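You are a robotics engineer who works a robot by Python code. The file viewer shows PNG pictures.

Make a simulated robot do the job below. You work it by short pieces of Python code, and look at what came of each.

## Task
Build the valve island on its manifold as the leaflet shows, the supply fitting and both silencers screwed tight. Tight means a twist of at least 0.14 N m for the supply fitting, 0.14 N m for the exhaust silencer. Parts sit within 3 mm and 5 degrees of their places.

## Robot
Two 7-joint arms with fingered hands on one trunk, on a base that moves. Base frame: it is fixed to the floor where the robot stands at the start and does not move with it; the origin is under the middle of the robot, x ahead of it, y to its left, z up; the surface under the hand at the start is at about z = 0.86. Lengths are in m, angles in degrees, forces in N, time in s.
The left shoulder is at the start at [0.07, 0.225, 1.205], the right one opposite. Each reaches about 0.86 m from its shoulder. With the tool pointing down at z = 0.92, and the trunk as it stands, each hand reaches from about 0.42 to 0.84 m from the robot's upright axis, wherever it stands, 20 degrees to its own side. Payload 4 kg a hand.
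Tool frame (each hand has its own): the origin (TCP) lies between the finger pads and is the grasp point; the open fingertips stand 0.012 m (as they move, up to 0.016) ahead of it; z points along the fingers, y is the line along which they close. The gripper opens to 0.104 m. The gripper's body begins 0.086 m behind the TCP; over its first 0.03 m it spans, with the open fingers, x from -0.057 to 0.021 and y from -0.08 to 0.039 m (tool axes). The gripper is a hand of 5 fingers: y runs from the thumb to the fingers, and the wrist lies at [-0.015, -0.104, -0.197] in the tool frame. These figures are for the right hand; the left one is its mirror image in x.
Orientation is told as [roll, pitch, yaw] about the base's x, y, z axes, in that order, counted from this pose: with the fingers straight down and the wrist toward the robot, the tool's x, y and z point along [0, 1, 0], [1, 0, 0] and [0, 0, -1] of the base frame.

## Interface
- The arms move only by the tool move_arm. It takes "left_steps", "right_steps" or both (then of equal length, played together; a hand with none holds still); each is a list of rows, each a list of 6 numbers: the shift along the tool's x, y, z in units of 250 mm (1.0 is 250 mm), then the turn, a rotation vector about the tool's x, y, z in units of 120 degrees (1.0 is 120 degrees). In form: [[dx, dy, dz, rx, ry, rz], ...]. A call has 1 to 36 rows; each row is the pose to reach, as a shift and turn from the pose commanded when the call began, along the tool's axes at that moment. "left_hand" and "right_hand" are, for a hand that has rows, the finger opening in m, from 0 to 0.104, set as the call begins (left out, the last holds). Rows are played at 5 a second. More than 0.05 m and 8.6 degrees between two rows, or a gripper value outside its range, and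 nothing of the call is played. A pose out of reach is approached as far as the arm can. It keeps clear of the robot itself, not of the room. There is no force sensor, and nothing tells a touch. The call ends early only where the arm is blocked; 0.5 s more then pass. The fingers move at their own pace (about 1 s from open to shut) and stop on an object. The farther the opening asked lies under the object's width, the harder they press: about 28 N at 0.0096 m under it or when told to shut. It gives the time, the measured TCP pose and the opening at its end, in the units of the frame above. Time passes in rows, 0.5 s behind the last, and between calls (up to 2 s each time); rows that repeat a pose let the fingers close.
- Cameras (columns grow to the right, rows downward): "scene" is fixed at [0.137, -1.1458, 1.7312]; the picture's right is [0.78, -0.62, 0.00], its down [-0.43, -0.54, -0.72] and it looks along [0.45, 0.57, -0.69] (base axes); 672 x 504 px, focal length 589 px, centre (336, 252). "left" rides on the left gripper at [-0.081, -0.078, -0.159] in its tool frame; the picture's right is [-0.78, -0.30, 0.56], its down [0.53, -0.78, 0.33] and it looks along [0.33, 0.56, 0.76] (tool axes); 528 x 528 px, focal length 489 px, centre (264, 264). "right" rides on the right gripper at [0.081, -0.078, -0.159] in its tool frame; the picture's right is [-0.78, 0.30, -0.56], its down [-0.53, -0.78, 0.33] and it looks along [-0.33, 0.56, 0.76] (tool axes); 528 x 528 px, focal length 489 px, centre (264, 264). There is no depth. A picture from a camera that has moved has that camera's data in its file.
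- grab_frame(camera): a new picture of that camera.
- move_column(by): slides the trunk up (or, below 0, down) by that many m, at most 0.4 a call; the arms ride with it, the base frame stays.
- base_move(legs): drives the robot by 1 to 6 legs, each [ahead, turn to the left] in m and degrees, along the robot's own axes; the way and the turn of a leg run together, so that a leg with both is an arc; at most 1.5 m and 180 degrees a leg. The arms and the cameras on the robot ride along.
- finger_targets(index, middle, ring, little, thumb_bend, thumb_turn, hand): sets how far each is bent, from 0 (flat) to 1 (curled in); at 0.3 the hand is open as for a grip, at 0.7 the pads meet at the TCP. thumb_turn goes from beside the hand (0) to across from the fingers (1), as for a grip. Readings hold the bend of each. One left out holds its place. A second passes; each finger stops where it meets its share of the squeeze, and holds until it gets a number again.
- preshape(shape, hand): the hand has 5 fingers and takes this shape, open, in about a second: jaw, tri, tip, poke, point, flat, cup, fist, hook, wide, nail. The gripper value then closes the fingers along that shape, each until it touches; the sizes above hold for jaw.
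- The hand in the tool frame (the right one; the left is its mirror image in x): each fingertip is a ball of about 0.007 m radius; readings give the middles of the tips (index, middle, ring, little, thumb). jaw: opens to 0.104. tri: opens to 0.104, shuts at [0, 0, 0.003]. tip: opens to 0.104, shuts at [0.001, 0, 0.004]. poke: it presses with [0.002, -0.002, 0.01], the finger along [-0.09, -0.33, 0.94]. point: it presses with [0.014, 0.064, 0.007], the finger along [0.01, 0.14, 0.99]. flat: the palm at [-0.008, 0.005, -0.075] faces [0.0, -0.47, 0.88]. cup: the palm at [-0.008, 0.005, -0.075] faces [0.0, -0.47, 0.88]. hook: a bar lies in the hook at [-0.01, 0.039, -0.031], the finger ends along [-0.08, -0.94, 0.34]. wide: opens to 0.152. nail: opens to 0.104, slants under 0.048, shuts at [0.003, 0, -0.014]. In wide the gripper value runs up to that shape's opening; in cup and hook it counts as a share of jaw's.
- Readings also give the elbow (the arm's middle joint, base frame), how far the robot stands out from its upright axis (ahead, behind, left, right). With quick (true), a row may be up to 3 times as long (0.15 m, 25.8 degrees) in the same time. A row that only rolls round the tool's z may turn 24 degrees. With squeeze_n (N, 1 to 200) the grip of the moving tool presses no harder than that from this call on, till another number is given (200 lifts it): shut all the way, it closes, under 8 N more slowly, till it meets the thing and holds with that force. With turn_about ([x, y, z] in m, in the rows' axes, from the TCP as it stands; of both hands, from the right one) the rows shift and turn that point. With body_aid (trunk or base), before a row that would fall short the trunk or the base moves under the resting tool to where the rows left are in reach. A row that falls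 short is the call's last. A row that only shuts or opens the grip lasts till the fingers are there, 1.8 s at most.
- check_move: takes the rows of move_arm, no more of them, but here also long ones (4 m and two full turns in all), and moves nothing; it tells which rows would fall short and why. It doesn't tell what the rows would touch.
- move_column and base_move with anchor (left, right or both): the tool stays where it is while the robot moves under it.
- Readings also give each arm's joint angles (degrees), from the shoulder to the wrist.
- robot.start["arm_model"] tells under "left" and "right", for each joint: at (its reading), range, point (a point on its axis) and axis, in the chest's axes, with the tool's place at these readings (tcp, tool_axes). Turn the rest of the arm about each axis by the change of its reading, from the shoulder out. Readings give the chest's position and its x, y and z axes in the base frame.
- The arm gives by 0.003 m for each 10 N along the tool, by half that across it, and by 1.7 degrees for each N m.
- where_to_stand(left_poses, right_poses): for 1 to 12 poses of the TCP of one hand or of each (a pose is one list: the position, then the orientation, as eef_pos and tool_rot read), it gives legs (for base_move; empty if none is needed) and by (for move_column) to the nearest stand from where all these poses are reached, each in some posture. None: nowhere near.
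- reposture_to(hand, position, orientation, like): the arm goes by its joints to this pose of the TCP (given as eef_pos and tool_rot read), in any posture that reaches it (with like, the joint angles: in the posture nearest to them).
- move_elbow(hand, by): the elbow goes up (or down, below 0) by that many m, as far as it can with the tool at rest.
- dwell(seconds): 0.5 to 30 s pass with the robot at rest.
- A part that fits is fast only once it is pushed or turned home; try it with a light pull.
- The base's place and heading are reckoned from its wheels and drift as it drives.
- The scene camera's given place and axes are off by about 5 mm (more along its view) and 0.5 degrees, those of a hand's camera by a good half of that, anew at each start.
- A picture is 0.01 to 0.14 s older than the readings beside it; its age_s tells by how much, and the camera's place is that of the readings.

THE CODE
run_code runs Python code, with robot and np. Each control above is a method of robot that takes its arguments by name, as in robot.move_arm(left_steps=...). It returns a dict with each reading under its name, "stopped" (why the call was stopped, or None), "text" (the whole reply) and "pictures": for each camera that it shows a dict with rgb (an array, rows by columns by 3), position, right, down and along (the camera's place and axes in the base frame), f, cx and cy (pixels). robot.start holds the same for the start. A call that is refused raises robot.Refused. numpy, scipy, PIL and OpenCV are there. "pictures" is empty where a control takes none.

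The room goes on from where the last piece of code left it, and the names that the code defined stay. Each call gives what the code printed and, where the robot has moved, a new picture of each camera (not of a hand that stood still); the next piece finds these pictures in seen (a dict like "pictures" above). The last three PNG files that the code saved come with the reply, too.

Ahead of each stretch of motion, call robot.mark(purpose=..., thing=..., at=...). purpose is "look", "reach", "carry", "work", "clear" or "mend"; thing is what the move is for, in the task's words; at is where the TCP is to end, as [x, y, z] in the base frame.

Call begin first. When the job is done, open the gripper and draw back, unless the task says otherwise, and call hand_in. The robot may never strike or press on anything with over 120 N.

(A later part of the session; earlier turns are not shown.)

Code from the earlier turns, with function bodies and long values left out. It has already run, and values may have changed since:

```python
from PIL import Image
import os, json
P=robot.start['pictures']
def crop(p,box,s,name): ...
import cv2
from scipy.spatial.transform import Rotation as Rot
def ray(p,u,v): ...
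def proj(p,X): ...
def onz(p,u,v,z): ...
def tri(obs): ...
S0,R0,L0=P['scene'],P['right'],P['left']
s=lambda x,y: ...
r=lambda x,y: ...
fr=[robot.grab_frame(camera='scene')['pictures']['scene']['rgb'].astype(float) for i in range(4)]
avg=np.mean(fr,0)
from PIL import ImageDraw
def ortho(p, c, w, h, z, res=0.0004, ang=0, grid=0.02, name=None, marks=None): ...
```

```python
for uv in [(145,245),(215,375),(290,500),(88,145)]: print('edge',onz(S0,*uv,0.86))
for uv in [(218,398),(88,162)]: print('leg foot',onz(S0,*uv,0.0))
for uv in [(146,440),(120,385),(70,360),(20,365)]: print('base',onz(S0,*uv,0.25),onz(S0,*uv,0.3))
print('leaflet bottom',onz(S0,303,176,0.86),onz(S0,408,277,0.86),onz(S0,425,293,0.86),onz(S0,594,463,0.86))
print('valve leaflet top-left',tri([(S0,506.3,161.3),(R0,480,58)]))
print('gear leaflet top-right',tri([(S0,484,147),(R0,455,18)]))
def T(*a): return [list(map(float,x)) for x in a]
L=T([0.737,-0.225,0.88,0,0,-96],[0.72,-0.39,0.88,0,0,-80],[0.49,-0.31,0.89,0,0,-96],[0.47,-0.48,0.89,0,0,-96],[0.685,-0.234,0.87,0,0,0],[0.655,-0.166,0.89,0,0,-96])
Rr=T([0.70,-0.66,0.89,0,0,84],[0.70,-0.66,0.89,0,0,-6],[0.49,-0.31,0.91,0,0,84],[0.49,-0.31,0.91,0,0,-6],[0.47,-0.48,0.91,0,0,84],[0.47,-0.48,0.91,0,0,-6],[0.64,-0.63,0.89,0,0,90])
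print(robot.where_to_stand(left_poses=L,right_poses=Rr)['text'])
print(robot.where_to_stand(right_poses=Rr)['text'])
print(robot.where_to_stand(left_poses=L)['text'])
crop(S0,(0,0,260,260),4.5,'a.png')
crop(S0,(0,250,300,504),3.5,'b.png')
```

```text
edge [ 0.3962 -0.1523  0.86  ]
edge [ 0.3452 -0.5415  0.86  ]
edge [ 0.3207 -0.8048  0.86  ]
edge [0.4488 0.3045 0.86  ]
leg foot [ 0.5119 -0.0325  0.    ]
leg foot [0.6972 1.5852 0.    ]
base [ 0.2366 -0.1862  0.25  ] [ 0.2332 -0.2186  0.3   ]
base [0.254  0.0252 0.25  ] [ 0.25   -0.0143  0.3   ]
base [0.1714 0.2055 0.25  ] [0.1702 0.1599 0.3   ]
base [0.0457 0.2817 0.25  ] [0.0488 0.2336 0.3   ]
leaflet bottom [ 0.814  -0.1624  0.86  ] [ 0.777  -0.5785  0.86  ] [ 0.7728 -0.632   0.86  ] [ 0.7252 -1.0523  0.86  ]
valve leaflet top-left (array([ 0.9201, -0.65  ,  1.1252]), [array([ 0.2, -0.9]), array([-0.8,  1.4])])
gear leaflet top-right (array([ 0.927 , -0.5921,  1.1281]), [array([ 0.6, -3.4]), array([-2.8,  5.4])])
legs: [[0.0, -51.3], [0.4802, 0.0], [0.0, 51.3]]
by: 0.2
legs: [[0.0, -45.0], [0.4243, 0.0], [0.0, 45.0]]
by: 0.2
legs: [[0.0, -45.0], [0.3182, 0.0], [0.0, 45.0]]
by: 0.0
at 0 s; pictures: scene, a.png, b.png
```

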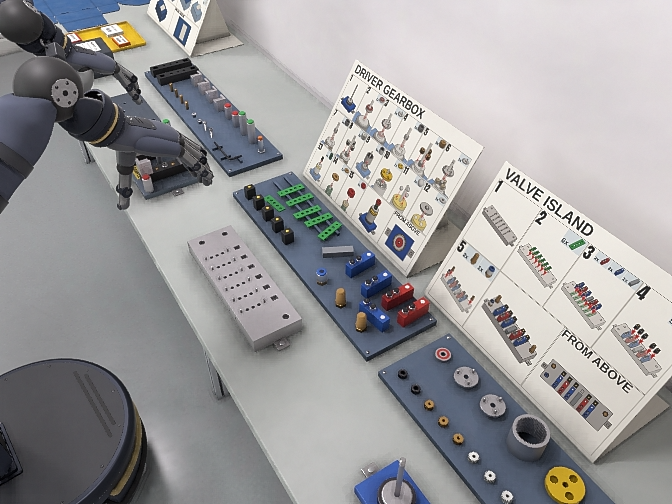

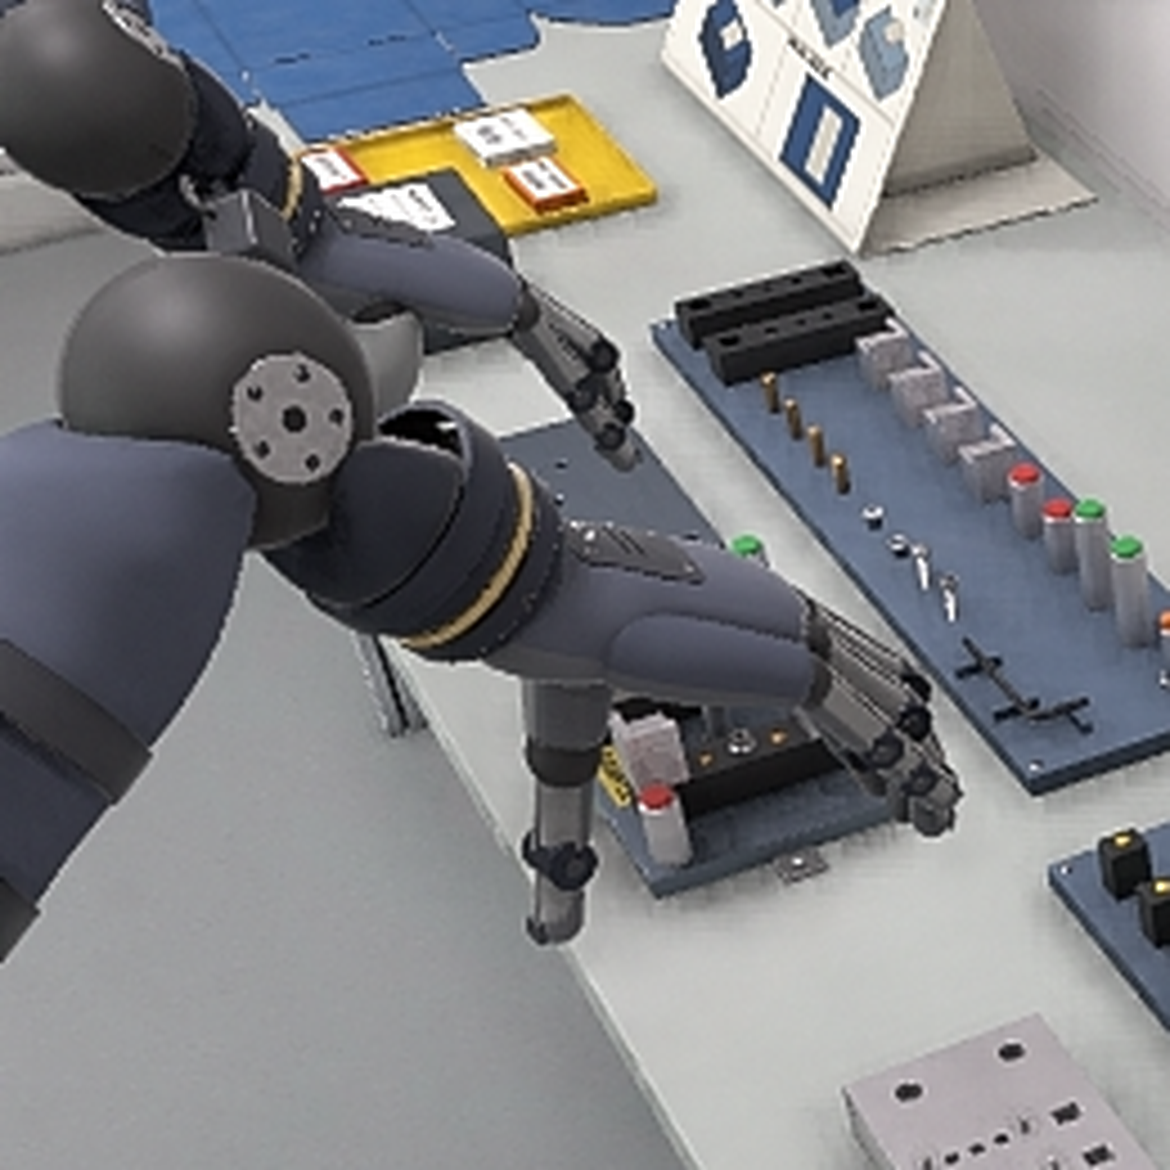

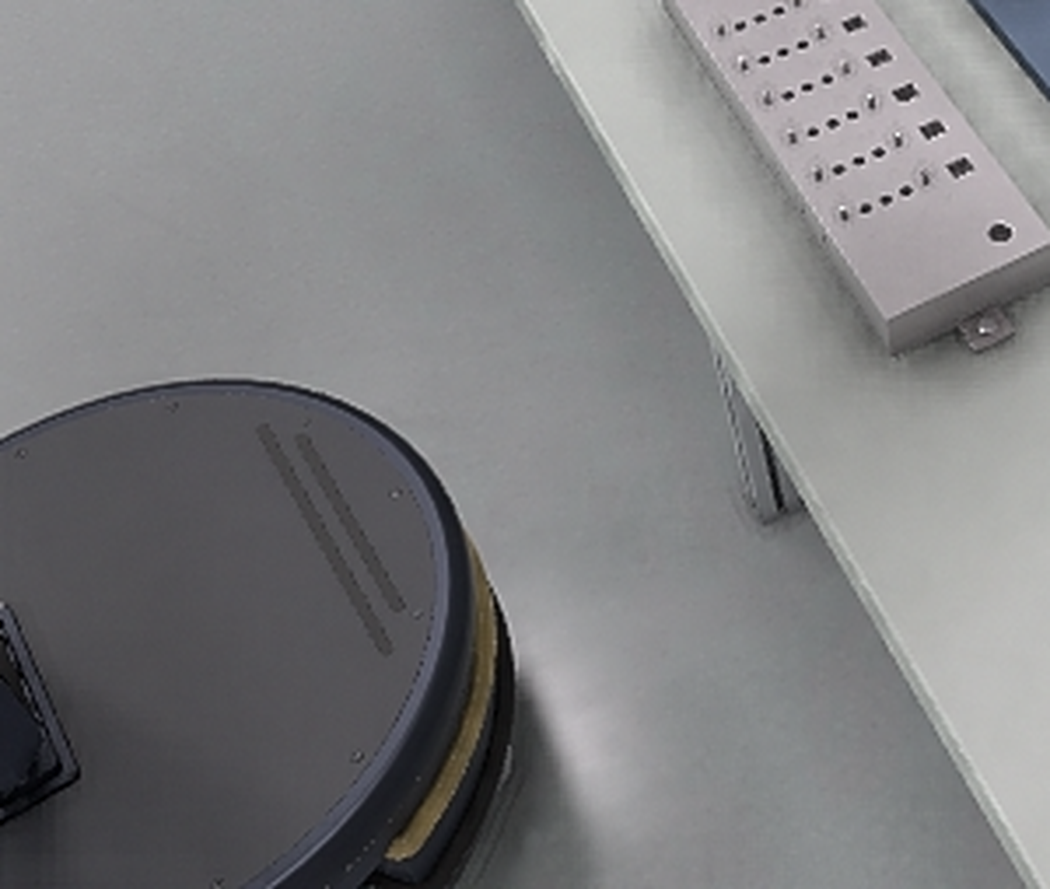

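```python
from scipy.optimize import least_squares
AM=robot.start['arm_model']
R_0=np.array([[0,1,0],[1,0,0],[0,0,-1.]]).T
def Rtool(rpy): return Rot.from_euler('xyz',rpy,degrees=True).as_matrix()@R_0
def rpy_of(R): return Rot.from_matrix(R@R_0.T).as_euler('xyz',degrees=True)
def rod(a,t):
    K=np.array([[0,-a[2],a[1]],[a[2],0,-a[0]],[-a[1],a[0],0]]);return np.eye(3)+np.sin(t)*K+(1-np.cos(t))*K@K
def fk(h,q,full=False):
    m=AM[h];R=np.eye(3);t=np.zeros(3);pts=[];axs=[]
    for i in range(7):
        a=np.array(m['axis'][i]);a=a/np.linalg.norm(a);p=np.array(m['point'][i])
        pts.append(R@p+t);axs.append(R@a)
        Ri=rod(a,np.radians(q[i]-m['at'][i]));t=t+R@(p-Ri@p);R=R@Ri
    pos=R@np.array(m['tcp'])+t;Rt=R@np.array(m['tool_axes']).T
    return (pos,Rt,np.array(pts),np.array(axs)) if full else (pos,Rt)
def ik(h,pos,R,q0,it=60):
    q=np.array(q0,float);rg=np.array(AM[h]['range']);mid=rg.mean(1);hw=(rg[:,1]-rg[:,0])/2
    for k in range(it):
        p,Rt,pts,ax=fk(h,q,True)
        e=np.r_[pos-p,0.2*Rot.from_matrix(R@Rt.T).as_rotvec()]
        J=np.vstack([np.cross(ax,p-pts).T,0.2*ax.T])
        Ji=J.T@np.linalg.inv(J@J.T+1e-4*np.eye(6))
        g=-((q-mid)/hw)**7*0.4*(k<it-10)
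        dq=Ji@e+(np.eye(7)-Ji@J)@g
        dq*=min(1,0.3/np.abs(dq).max())
        q=np.clip(q+np.degrees(dq),rg[:,0],rg[:,1])
    return q,np.linalg.norm(e),np.minimum(q-rg[:,0],rg[:,1]-q).min()
def tochest(st,pos,rpy):
    Rb=Rot.from_euler('z',st[2],degrees=True).as_matrix()
    return Rb.T@(np.array(pos)-[st[0],st[1],st[3]]),Rb.T@Rtool(rpy)
def test(st,h,pose):
    p,R=tochest(st,pose[:3],pose[3:]);best=None
    for q0 in ([40,40,-30,90,60,-40,0],[70,80,-60,80,90,-70,40]):
        q,e,m=ik(h,p,R,q0,40)
        if best is None or (e<0.001,m)>(best[1]<0.001,best[2]): best=(q,e,m)
    return best
import time
for st in [(0.15,-0.42,-6,1.205),(0.2,-0.42,-6,1.205),(0.15,-0.42,-6,1.3),(0.2,-0.42,-6,1.35)]:
    print(st)
    for h,ps in (('left',L),('right',Rr)):
        for p in ps:
            q,e,m=test(st,h,p);print(' ',h,p,np.round(q),round(e,4),round(m))
```

```text
(0.15, -0.42, -6, 1.205)
  left [0.737, -0.225, 0.88, 0.0, 0.0, -96.0] [ 60.  46. -62.  72. 105. -76. -74.] 0.0 39
  left [0.72, -0.39, 0.88, 0.0, 0.0, -80.0] [ 62.  36. -70.  85.  87. -59. -34.] 0.0 56
  left [0.49, -0.31, 0.89, 0.0, 0.0, -96.0] [ 51.  66. -73. 132.  85. -54. -33.] 0.0 12
  left [0.47, -0.48, 0.89, 0.0, 0.0, -96.0] [ 57.  33. -81. 126.  63. -61.  -1.] 0.0 18
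  left [0.685, -0.234, 0.87, 0.0, 0.0, 0.0] [ 56.  59. -76. 118.  33. -70.  72.] 0.0 26
  left [0.655, -0.166, 0.89, 0.0, 0.0, -96.0] [ 52.  65. -60.  92. 110. -73. -73.] 0.0 42
  right [0.7, -0.66, 0.89, 0.0, 0.0, 84.0] [ 62.  40. -64.  74. 101. -73. -65.] 0.0 42
  right [0.7, -0.66, 0.89, 0.0, 0.0, -6.0] [ 63.  46. -77. 106.  38. -71.  64.] 0.0 38
  right [0.49, -0.31, 0.91, 0.0, 0.0, 84.0] [ 65.  11. -85. 112.  61. -62.   9.] 0.0 32
  right [0.49, -0.31, 0.91, 0.0, 0.0, -6.0] [  88.  -15. -107.  110.   53.  -98.  128.] 0.0 8
  right [0.47, -0.48, 0.91, 0.0, 0.0, 84.0] [ 58.  43. -77. 131.  70. -61.  -7.] 0.0 13
  right [0.47, -0.48, 0.91, 0.0, 0.0, -6.0] [  89.   13. -114.  140.   42. -100.  131.] 0.0 4
  right [0.64, -0.63, 0.89, 0.0, 0.0, 90.0] [ 60.  45. -66.  90. 101. -71. -61.] 0.0 44
(0.2, -0.42, -6, 1.205)
  left [0.737, -0.225, 0.88, 0.0, 0.0, -96.0] [ 56.  54. -62.  87. 105. -72. -68.] 0.0 43
  left [0.72, -0.39, 0.88, 0.0, 0.0, -80.0] [ 60.  41. -71.  98.  82. -57. -25.] 0.0 46
  left [0.49, -0.31, 0.89, 0.0, 0.0, -96.0] [ 49.  70. -75. 141.  77. -51. -26.] 0.0 3
  left [0.47, -0.48, 0.89, 0.0, 0.0, -96.0] [ 55.  31. -83. 133.  55. -64.   8.] 0.0 11
  left [0.685, -0.234, 0.87, 0.0, 0.0, 0.0] [ 53.  63. -76. 128.  28. -74.  77.] 0.0 16
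  left [0.655, -0.166, 0.89, 0.0, 0.0, -96.0] [ 49.  73. -62. 103. 111. -66. -71.] 0.0 41
  right [0.7, -0.66, 0.89, 0.0, 0.0, 84.0] [ 59.  48. -65.  88. 101. -70. -60.] 0.0 45
  right [0.7, -0.66, 0.89, 0.0, 0.0, -6.0] [ 61.  52. -77. 117.  35. -73.  69.] 0.0 27
  right [0.49, -0.31, 0.91, 0.0, 0.0, 84.0] [ 63.  10. -87. 120.  54. -66.  18.] 0.0 24
  right [0.49, -0.31, 0.91, 0.0, 0.0, -6.0] [  88.  -19. -108.  115.   55. -103.  137.] 0.0 4
  right [0.47, -0.48, 0.91, 0.0, 0.0, 84.0] [ 55.  45. -78. 140.  63. -62.   1.] 0.0 4
  right [0.47, -0.48, 0.91, 0.0, 0.0, -6.0] [-23. -11. -52. 144. -48. -98.  16.] 0.0119 0
  right [0.64, -0.63, 0.89, 0.0, 0.0, 90.0] [ 57.  52. -67. 102. 100. -68. -56.] 0.0 42
(0.15, -0.42, -6, 1.3)
  left [0.737, -0.225, 0.88, 0.0, 0.0, -96.0] [ 52.  40. -61.  61. 102. -71. -84.] 0.0 44
  left [0.72, -0.39, 0.88, 0.0, 0.0, -80.0] [ 54.  32. -72.  76.  86. -51. -43.] 0.0 55
  left [0.49, -0.31, 0.89, 0.0, 0.0, -96.0] [ 42.  62. -79. 122.  78. -45. -40.] 0.0 22
  left [0.47, -0.48, 0.89, 0.0, 0.0, -96.0] [ 47.  32. -84. 116.  55. -53. -10.] 0.0 28
  left [0.685, -0.234, 0.87, 0.0, 0.0, 0.0] [ 45.  54. -77. 108.  21. -61.  75.] 0.0 36
  left [0.655, -0.166, 0.89, 0.0, 0.0, -96.0] [ 44.  59. -61.  83. 107. -66. -82.] 0.0 49
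  right [0.7, -0.66, 0.89, 0.0, 0.0, 84.0] [ 54.  35. -64.  65.  99. -68. -75.] 0.0 47
  right [0.7, -0.66, 0.89, 0.0, 0.0, -6.0] [ 53.  42. -77.  98.  27. -62.  66.] 0.0 46
  right [0.49, -0.31, 0.91, 0.0, 0.0, 84.0] [ 53.  11. -88. 104.  52. -56.   1.] 0.0 34
  right [0.49, -0.31, 0.91, 0.0, 0.0, -6.0] [  56.   -8. -103.  103.   21. -105.  110.] 0.0 10
  right [0.47, -0.48, 0.91, 0.0, 0.0, 84.0] [ 47.  42. -81. 122.  61. -53. -15.] 0.0 22
  right [0.47, -0.48, 0.91, 0.0, 0.0, -6.0] [-12.   4. -46. 130. -31. -90.  37.] 0.0 14
  right [0.64, -0.63, 0.89, 0.0, 0.0, 90.0] [ 51.  41. -68.  81.  98. -65. -70.] 0.0 50
(0.2, -0.42, -6, 1.35)
  left [0.737, -0.225, 0.88, 0.0, 0.0, -96.0] [ 44.  44. -62.  69. 102. -64. -84.] 0.0 51
  left [0.72, -0.39, 0.88, 0.0, 0.0, -80.0] [ 48.  34. -76.  82.  81. -44. -39.] 0.0 57
  left [0.49, -0.31, 0.89, 0.0, 0.0, -96.0] [ 34.  61. -83. 122.  65. -37. -36.] 0.0 22
  left [0.47, -0.48, 0.89, 0.0, 0.0, -96.0] [ 38.  31. -88. 116.  43. -50.  -7.] 0.0 28
  left [0.685, -0.234, 0.87, 0.0, 0.0, 0.0] [ 36.  54. -78. 109.  10. -60.  82.] 0.0 35
  left [0.655, -0.166, 0.89, 0.0, 0.0, -96.0] [ 36.  62. -64.  88. 107. -57. -85.] 0.0 56
  right [0.7, -0.66, 0.89, 0.0, 0.0, 84.0] [ 47.  40. -66.  72.  98. -61. -75.] 0.0 54
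  right [0.7, -0.66, 0.89, 0.0, 0.0, -6.0] [ 44.  45. -78. 101.  18. -59.  72.] 0.0 43
  right [0.49, -0.31, 0.91, 0.0, 0.0, 84.0] [ 43.  12. -91. 106.  41. -55.   4.] 0.0 35
  right [0.49, -0.31, 0.91, 0.0, 0.0, -6.0] [ -6. -10. -67. 101. -43. -90.  59.] 0.0 13
  right [0.47, -0.48, 0.91, 0.0, 0.0, 84.0] [ 37.  43. -85. 123.  49. -49. -13.] 0.0 21
  right [0.47, -0.48, 0.91, 0.0, 0.0, -6.0] [ 11.  26. -79. 128. -21. -98.  77.] 0.0 16
  right [0.64, -0.63, 0.89, 0.0, 0.0, 90.0] [ 45.  45. -70.  87.  96. -57. -71.] 0.0 57
at 0 s; pictures: none, as the robot has not moved
```

```python
import pickle
LOG=[]   # all pictures with tool poses
last={}
def rec(r,tag=''):
    global last
    if 'left_eef_pos' in r: last=r
    for k,p in r.get('pictures',{}).items():
        e=dict(p);e['cam']=k;e['tag']=tag;e['t']=last.get('t')
        if k!='scene':
            e['tp']=np.array(last[k+'_eef_pos']);e['tR']=Rtool(last[k+'_tool_rot']);e['tips']=np.array(last[k+'_fingertips']);e['q']=np.array(last[k+'_joint angles'])
        e['i']=len(LOG);LOG.append(e)
    return r
rec(robot.start,'start')
def meas(h): return np.array(last[h+'_eef_pos']),Rtool(last[h+'_tool_rot'])
robot.mark(purpose='reach',thing='gaskets and manifold (stand in front of them)',at=[0.555,-0.495,1.207])
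r=rec(robot.move_column(by=0.09));print(r['stopped'])
a=np.degrees(np.arctan2(-0.42,0.12))
r=rec(robot.base_move(legs=[[0,a],[float(np.hypot(0.42,0.12)),0],[0,-6.3-a]]),'base');print(r['text'])
```

```text
None
t: 10.6
left_eef_pos: [0.5667, -0.4979, 1.2058]
left_tool_rot: [0.0, 0.0, -5.5]
left_finger_gap: 0.1036
left_shape: jaw
left_bend: [0.3, 0.3, 0.3, 0.3, 0.3, 0.97]
left_fingertips: [[-0.006, 0.0574, 0.0031], [0.0103, 0.0591, 0.0039], [0.0279, 0.0606, 0.0002], [0.043, 0.0567, -0.0195], [-0.0003, -0.0586, 0.0018]]
left_joint angles: [114.3, 15.5, -91.7, 115.8, 76.8, -90.8, 100.6]
left_elbow: [0.5247, -0.1676, 1.4255]
right_eef_pos: [0.4521, -0.9065, 1.2906]
right_tool_rot: [0.0, 0.0, -5.6]
right_finger_gap: 0.1035
right_shape: jaw
right_bend: [0.3, 0.3, 0.3, 0.3, 0.3, 0.97]
right_fingertips: [[0.0066, 0.0574, 0.0025], [-0.0111, 0.0589, 0.0041], [-0.0289, 0.0594, -0.0002], [-0.0427, 0.0567, -0.0186], [-0.0001, -0.0591, 0.002]]
right_joint angles: [64.5, 107.6, -31.3, 118.4, 102.5, -80.4, 18.6]
right_elbow: [0.0737, -0.9641, 1.349]
trunk travel left (down, up): [-0.789, 0.151]
robot x, y, heading: [0.1283, -0.4212, -5.5]
stands out: [0.516, 0.27, 0.35, 0.614]
chest position: [0.1318, -0.4253, 1.293]
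chest axes: [[0.9951, -0.0985, 0.0002], [0.0985, 0.9951, 0.0006], [-0.0002, -0.0005, 1.0]]
at 11 s; pictures: scene, right, left
```

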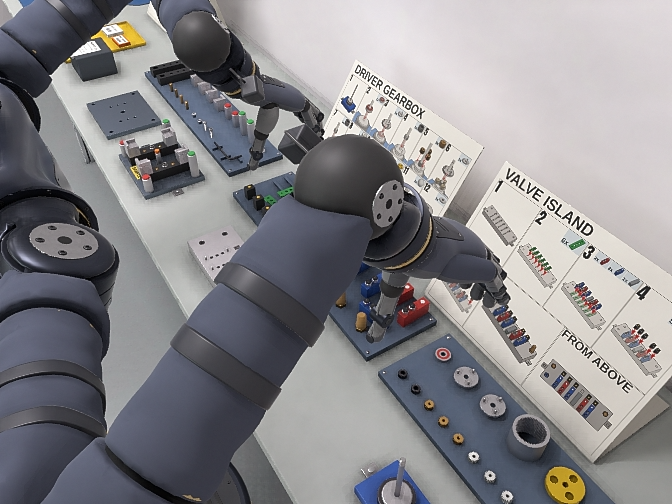

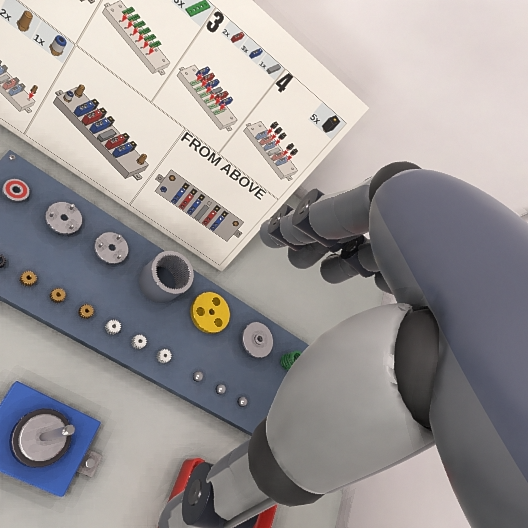

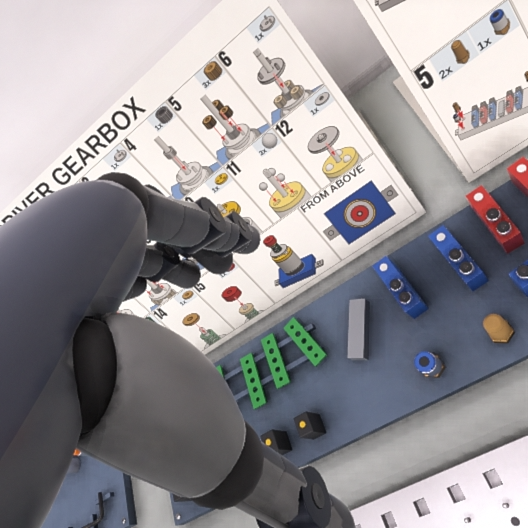

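```python
print(len(LOG),[ (e['i'],e['cam']) for e in LOG])
R1=[e for e in LOG if e['cam']=='right'][-1];L1=[e for e in LOG if e['cam']=='left'][-1]
crop(R1,(0,0,370,270),4,'a.png')
ortho(L1,(0.63,-0.48),0.5,0.3,0.902,name='b.png',res=0.0004)
crop(L1,(200,160,528,528),3.5,'c.png')
```

```text
3 [(0, 'scene'), (1, 'right'), (2, 'left')]
at 11 s; pictures: a.png, b.png, c.png
```

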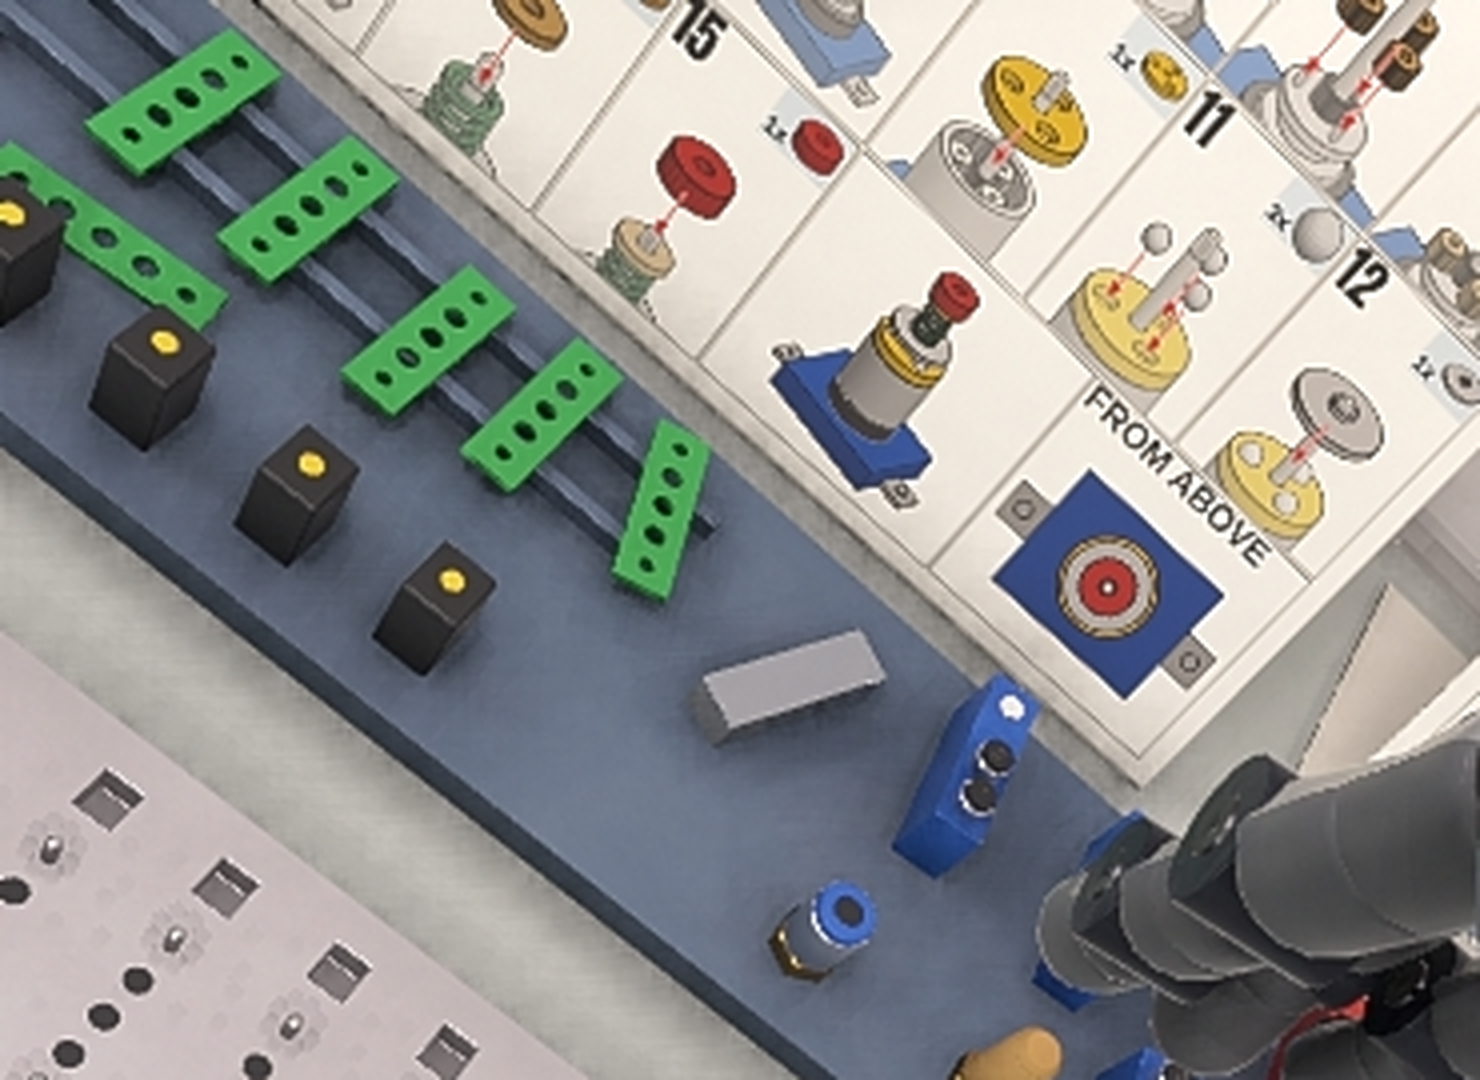

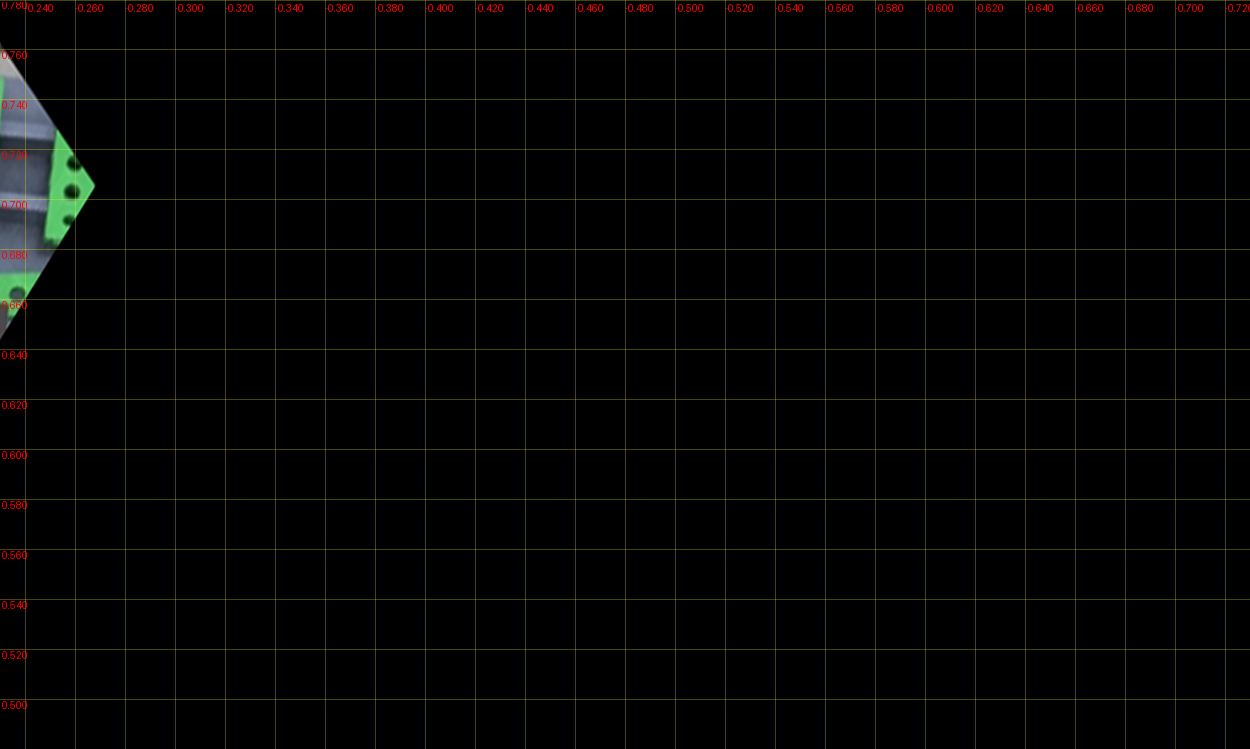

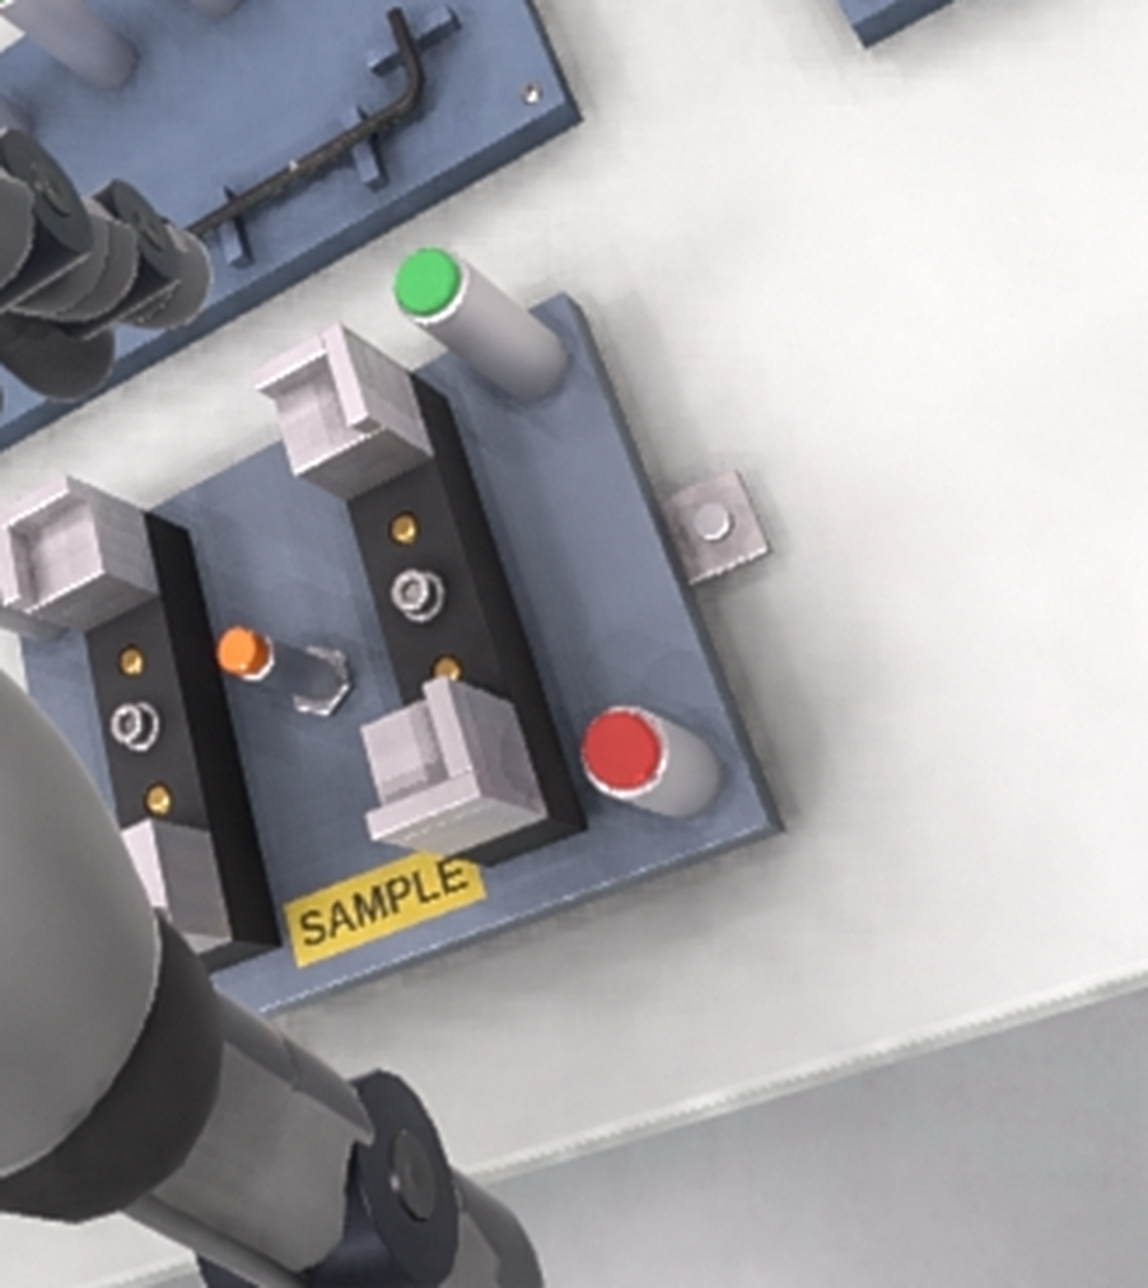

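```python
def snap(h,tag=''):
    r=robot.grab_frame(camera=h); rec(r,tag); return LOG[-1]
r=robot.grab_frame(camera='left');print(r.keys(),r['text'])
R1=snap('right','base');L1=snap('left','base')
print({k:v for k,v in L1.items() if k!='rgb'})
crop(R1,(0,0,370,270),4,'a.png')
ortho(L1,(0.63,-0.48),0.5,0.3,0.902,name='b.png',res=0.0004)
```

```text
dict_keys(['stopped', 'text', 'taken', 'pictures']) taken
{'position': array([ 0.4811, -0.5695,  1.3649]), 'right': array([-0.3697, -0.7425, -0.5585]), 'down': array([-0.7211,  0.6083, -0.3314]), 'along': array([ 0.5858,  0.2803, -0.7605]), 'f': 489.2, 'cx': 264.0, 'cy': 264.0, 'age_s': 0.088, 'cam': 'left', 'tag': 'base', 't': 10.6, 'tp': array([ 0.5667, -0.4979,  1.2058]), 'tR': array([[ 0.0958,  0.9954,  0.    ],
       [ 0.9954, -0.0958,  0.    ],
       [ 0.    ,  0.    , -1.    ]]), 'tips': array([[-0.006 ,  0.0574,  0.0031],
       [ 0.0103,  0.0591,  0.0039],
       [ 0.0279,  0.0606,  0.0002],
       [ 0.043 ,  0.0567, -0.0195],
       [-0.0003, -0.0586,  0.0018]]), 'q': array([114.3,  15.5, -91.7, 115.8,  76.8, -90.8, 100.6]), 'i': 4}
at 11 s; pictures: a.png, b.png
```

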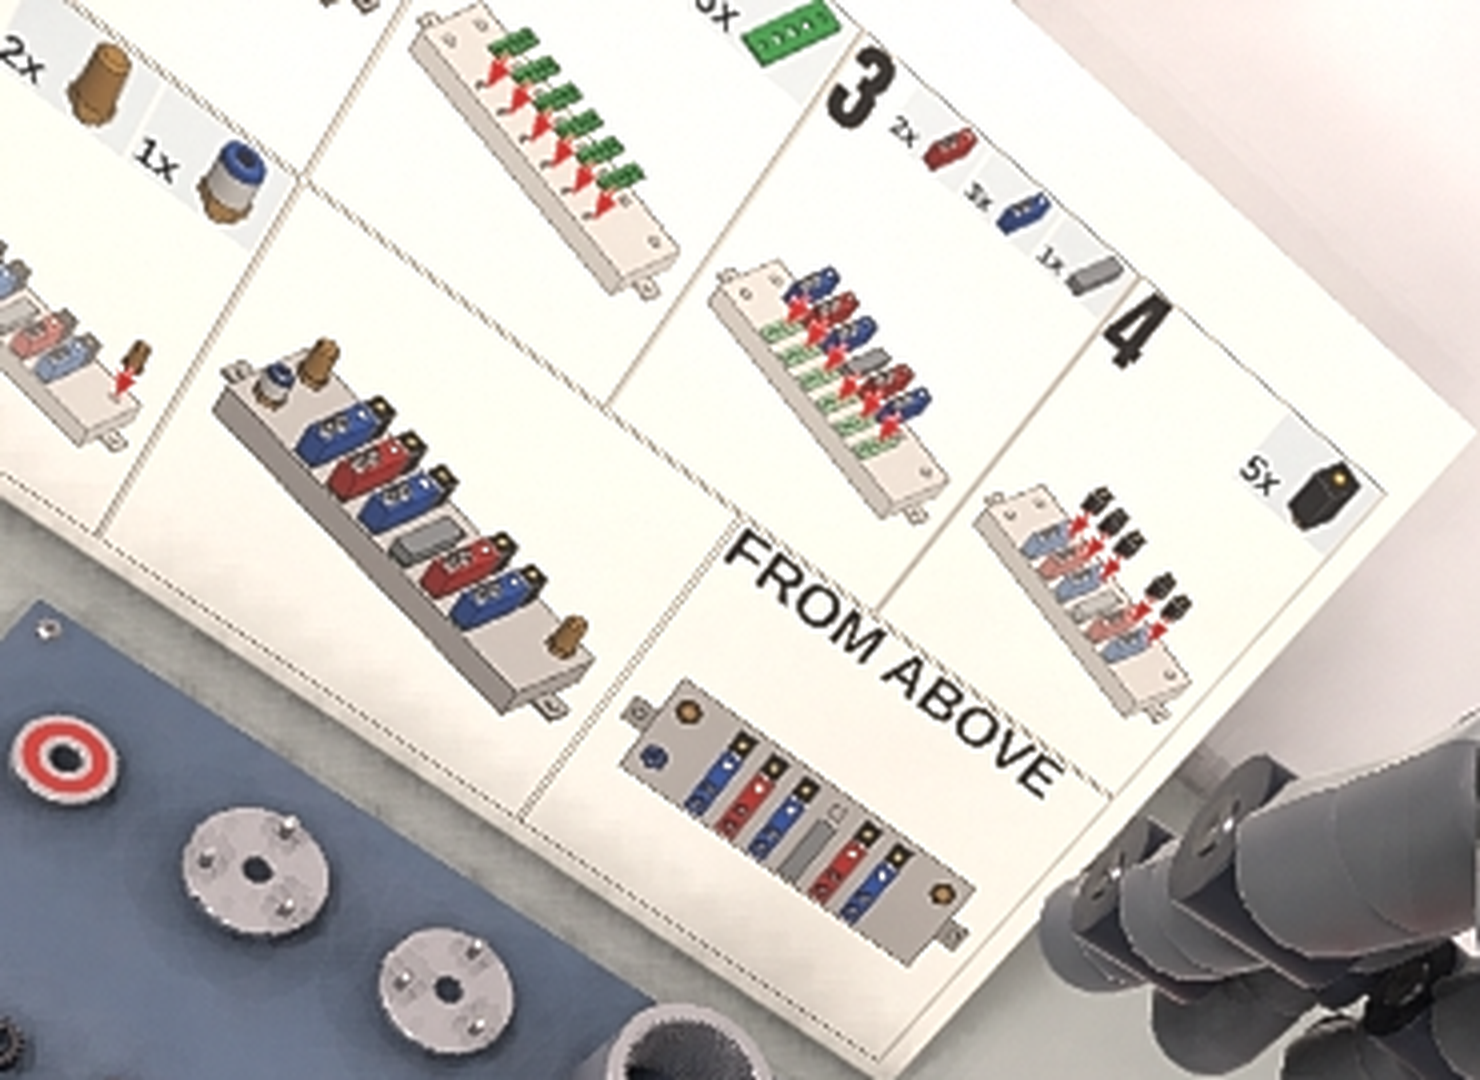

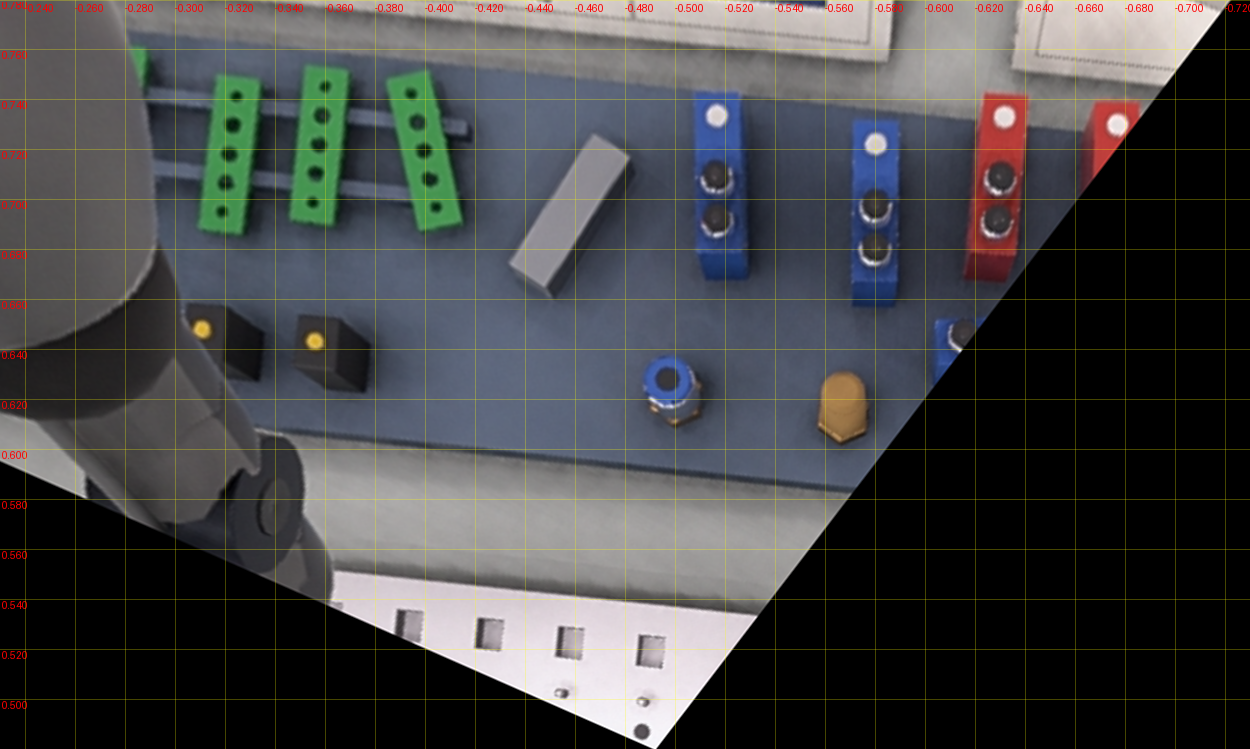

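```python
from scipy.spatial.transform import Slerp
cmd={h:meas(h) for h in ('left','right')}
def W(p,yaw=None,roll=0,pitch=0):
    return (np.array(p,float),Rtool([roll,pitch,yaw]))
def path(start,wps,v=0.04,w=7.5,blend=0.03,n=None,ramp=1.5):
    """dense rounded polyline -> list of poses, one per row"""
    Ps=[start[0]]+[x[0] for x in wps];Rs=Rot.from_matrix([start[1]]+[x[1] for x in wps]);m=len(wps)
    sl=Slerp(np.arange(m+1),Rs)
    def at(u): u=np.clip(u,0,m);i=min(int(u),m-1);return Ps[i]+(Ps[i+1]-Ps[i])*(u-i)
    ln=[max(np.linalg.norm(Ps[i+1]-Ps[i]),1e-6) for i in range(m)]
    us=np.linspace(0,m,200*m+1);pts=[]
    for u in us:
        p=at(u);k=int(round(u))
        if 0<k<m and blend>0:
            a=min(0.5,blend/ln[k-1]);b=min(0.5,blend/ln[k])
            if k-a<=u<=k+b:
                t=0.5*(u-(k-a))/a if u<k else 0.5+0.5*(u-k)/b
                p=(1-t)**2*at(k-a)+2*t*(1-t)*Ps[k]+t*t*at(k+b)
        pts.append(p)
    pts=np.array(pts);rs=sl(us)
    c=np.maximum(np.linalg.norm(np.diff(pts,axis=0),axis=1)/v,np.degrees((rs[:-1].inv()*rs[1:]).magnitude())/w)+1e-9
    C=np.r_[0,np.cumsum(c)]
    N=n or max(1,int(np.ceil(C[-1]+min(ramp,C[-1]))))
    rp=min(ramp,N/2) if ramp>0 else 1e-6
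    tt=np.linspace(0,N,N*50+1);sp=np.minimum(1,np.minimum(tt,N-tt)/rp+1e-6);ss=np.r_[0,np.cumsum((sp[1:]+sp[:-1])/2)];ss=ss/ss[-1]*C[-1]
    uu=np.interp(ss[50::50],C,us);uu[-1]=m
    return [(np.array([np.interp(u,us,pts[:,j]) for j in range(3)]),sl(u).as_matrix()) for u in uu]
def rows_of(h,poses):
    p0,R0_=cmd[h]
    return [list(map(float,np.r_[R0_.T@(p-p0)/0.25,np.degrees(Rot.from_matrix(R0_.T@R).as_rotvec())/120])) for p,R in poses]
def report(h):
    p,R=meas(h);d=(p-cmd[h][0])*1000;dr=np.degrees(Rot.from_matrix(R@cmd[h][1].T).as_rotvec())
    print(h,'t',last['t'],'pos',p,last[h+'_tool_rot'],'dev mm',np.round(d,1),'deg',np.round(dr,2),'gap',last[h+'_finger_gap'],'q',np.round(last[h+'_joint angles']))
def play(poses,grip=None,check=True,quiet=False,**kw):
    a={h+'_steps':rows_of(h,ps) for h,ps in poses.items()}
    if check:
        c=robot.check_move(**a)
        if 'short' in c['text'] and 'no row' not in c['text'].lower() and 'none' not in c['text'].lower(): print('CHECK:',c['text']); raise RuntimeError('check')
    for h,g in (grip or {}).items(): a[h+'_hand']=float(g)
    r=rec(robot.move_arm(**a,**kw))
    for h,ps in poses.items():
        cmd[h]=ps[-1]
        if not quiet: report(h)
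    if r['stopped']: print('STOPPED',r['stopped'],r['text']); raise RuntimeError('stopped')
    return r
def go(left=None,right=None,lg=None,rg=None,v=0.04,w=7.5,blend=0.03,ramp=1.5,dry=False,**kw):
    d={h:x for h,x in (('left',left),('right',right)) if x is not None}
    n=max(len(path(cmd[h],x,v,w,blend,ramp=ramp)) for h,x in d.items())
    ps={h:path(cmd[h],x,v,w,blend,n,ramp) for h,x in d.items()}
    if dry: return robot.check_move(**{h+'_steps':rows_of(h,p) for h,p in ps.items()})
    return play(ps,{h:g for h,g in (('left',lg),('right',rg)) if g is not None},**kw)
c=go(left=[W([0.53,-0.38,1.10],-50)],right=[W([0.48,-0.76,1.15],45)],dry=True);print(c)
```

```text
{'stopped': None, 'text': 'every row is in reach\nleft fingertips at the last pose, as now bent (base frame): [[0.562, -0.427, 1.098], [0.576, -0.417, 1.097], [0.59, -0.407, 1.101], [0.599, -0.395, 1.12], [0.492, -0.334, 1.099]]\nright fingertips at the last pose, as now bent (base frame): [[0.517, -0.715, 1.148], [0.529, -0.726, 1.147], [0.541, -0.738, 1.151], [0.551, -0.75, 1.17], [0.438, -0.802, 1.149]]', 'every row is in reach': '', 'left fingertips at the last pose, as now bent (base frame)': [[0.562, -0.427, 1.098], [0.576, -0.417, 1.097], [0.59, -0.407, 1.101], [0.599, -0.395, 1.12], [0.492, -0.334, 1.099]], 'right fingertips at the last pose, as now bent (base frame)': [[0.517, -0.715, 1.148], [0.529, -0.726, 1.147], [0.541, -0.738, 1.151], [0.551, -0.75, 1.17], [0.438, -0.802, 1.149]], 'pictures': {}}
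at 11 s; pictures: scene
```

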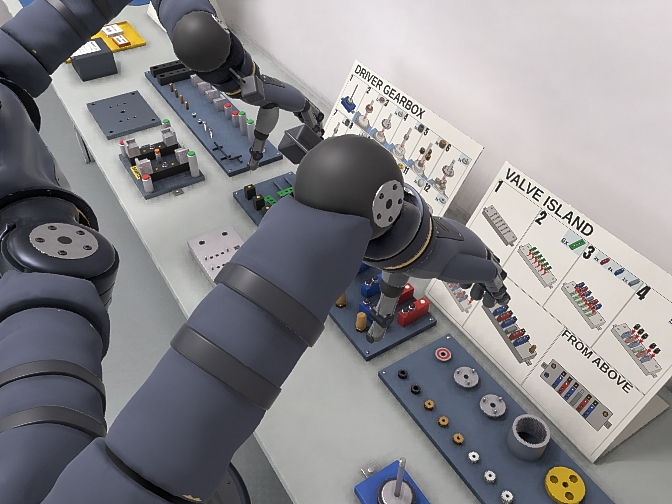

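```python
def play(poses,grip=None,check=True,quiet=False,**kw):
    a={h+'_steps':rows_of(h,ps) for h,ps in poses.items()}
    if check:
        c=robot.check_move(**a)
        if 'every row is in reach' not in c['text']: print('CHECK:',c['text']); raise RuntimeError('check')
    for h,g in (grip or {}).items(): a[h+'_hand']=float(g)
    r=rec(robot.move_arm(**a,**kw))
    for h,ps in poses.items():
        cmd[h]=ps[-1]
        if not quiet: report(h)
    if r['stopped']: print('STOPPED',r['stopped'],r['text']); raise RuntimeError('stopped')
    return r
robot.mark(purpose='reach',thing='gasket',at=[0.74,-0.232,0.885])
rec(robot.preshape(shape='tip',hand='left'));print(last['left_fingertips'],last['left_bend'])
go(left=[W([0.56,-0.34,1.08],-80)],right=[W([0.48,-0.76,1.13],55)],lg=0.034)
print(last['left_fingertips'],last['left_bend'])
L2=snap('left','way');R2=snap('right','way')
crop(L2,(0,0,528,528),2.4,'a.png')
```

```text
[[-0.0007, 0.0579, 0.0024], [0.0089, -0.0035, -0.0416], [0.0251, -0.0076, -0.0496], [0.0364, -0.0088, -0.0552], [-0.0003, -0.0586, 0.0018]] [0.31, 0.9, 0.92, 0.92, 0.3, 0.97]
left t 14.4 pos [ 0.5589 -0.3402  1.0807] [0.0, -0.1, -79.9] dev mm [-1.1 -0.2  0.7] deg [-0.1  -0.02  0.1 ] gap 0.0341 q [ 94.  60. -98. 124.  97. -48. -13.]
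right t 14.4 pos [ 0.4805 -0.761   1.1308] [-0.1, 0.0, 54.7] dev mm [ 0.5 -1.   0.8] deg [-0.06 -0.08 -0.3 ] gap 0.1035 q [ 61.  93. -55. 127. 112. -61. -30.]
[[-0.001, 0.0244, 0.0035], [0.0081, -0.0042, -0.0478], [0.0249, -0.0066, -0.0553], [0.0361, -0.0073, -0.0624], [0.0, -0.0253, 0.0027]] [0.57, 0.93, 0.95, 0.96, 0.57, 1.0]
at 14 s; pictures: scene, right, left, a.png
```

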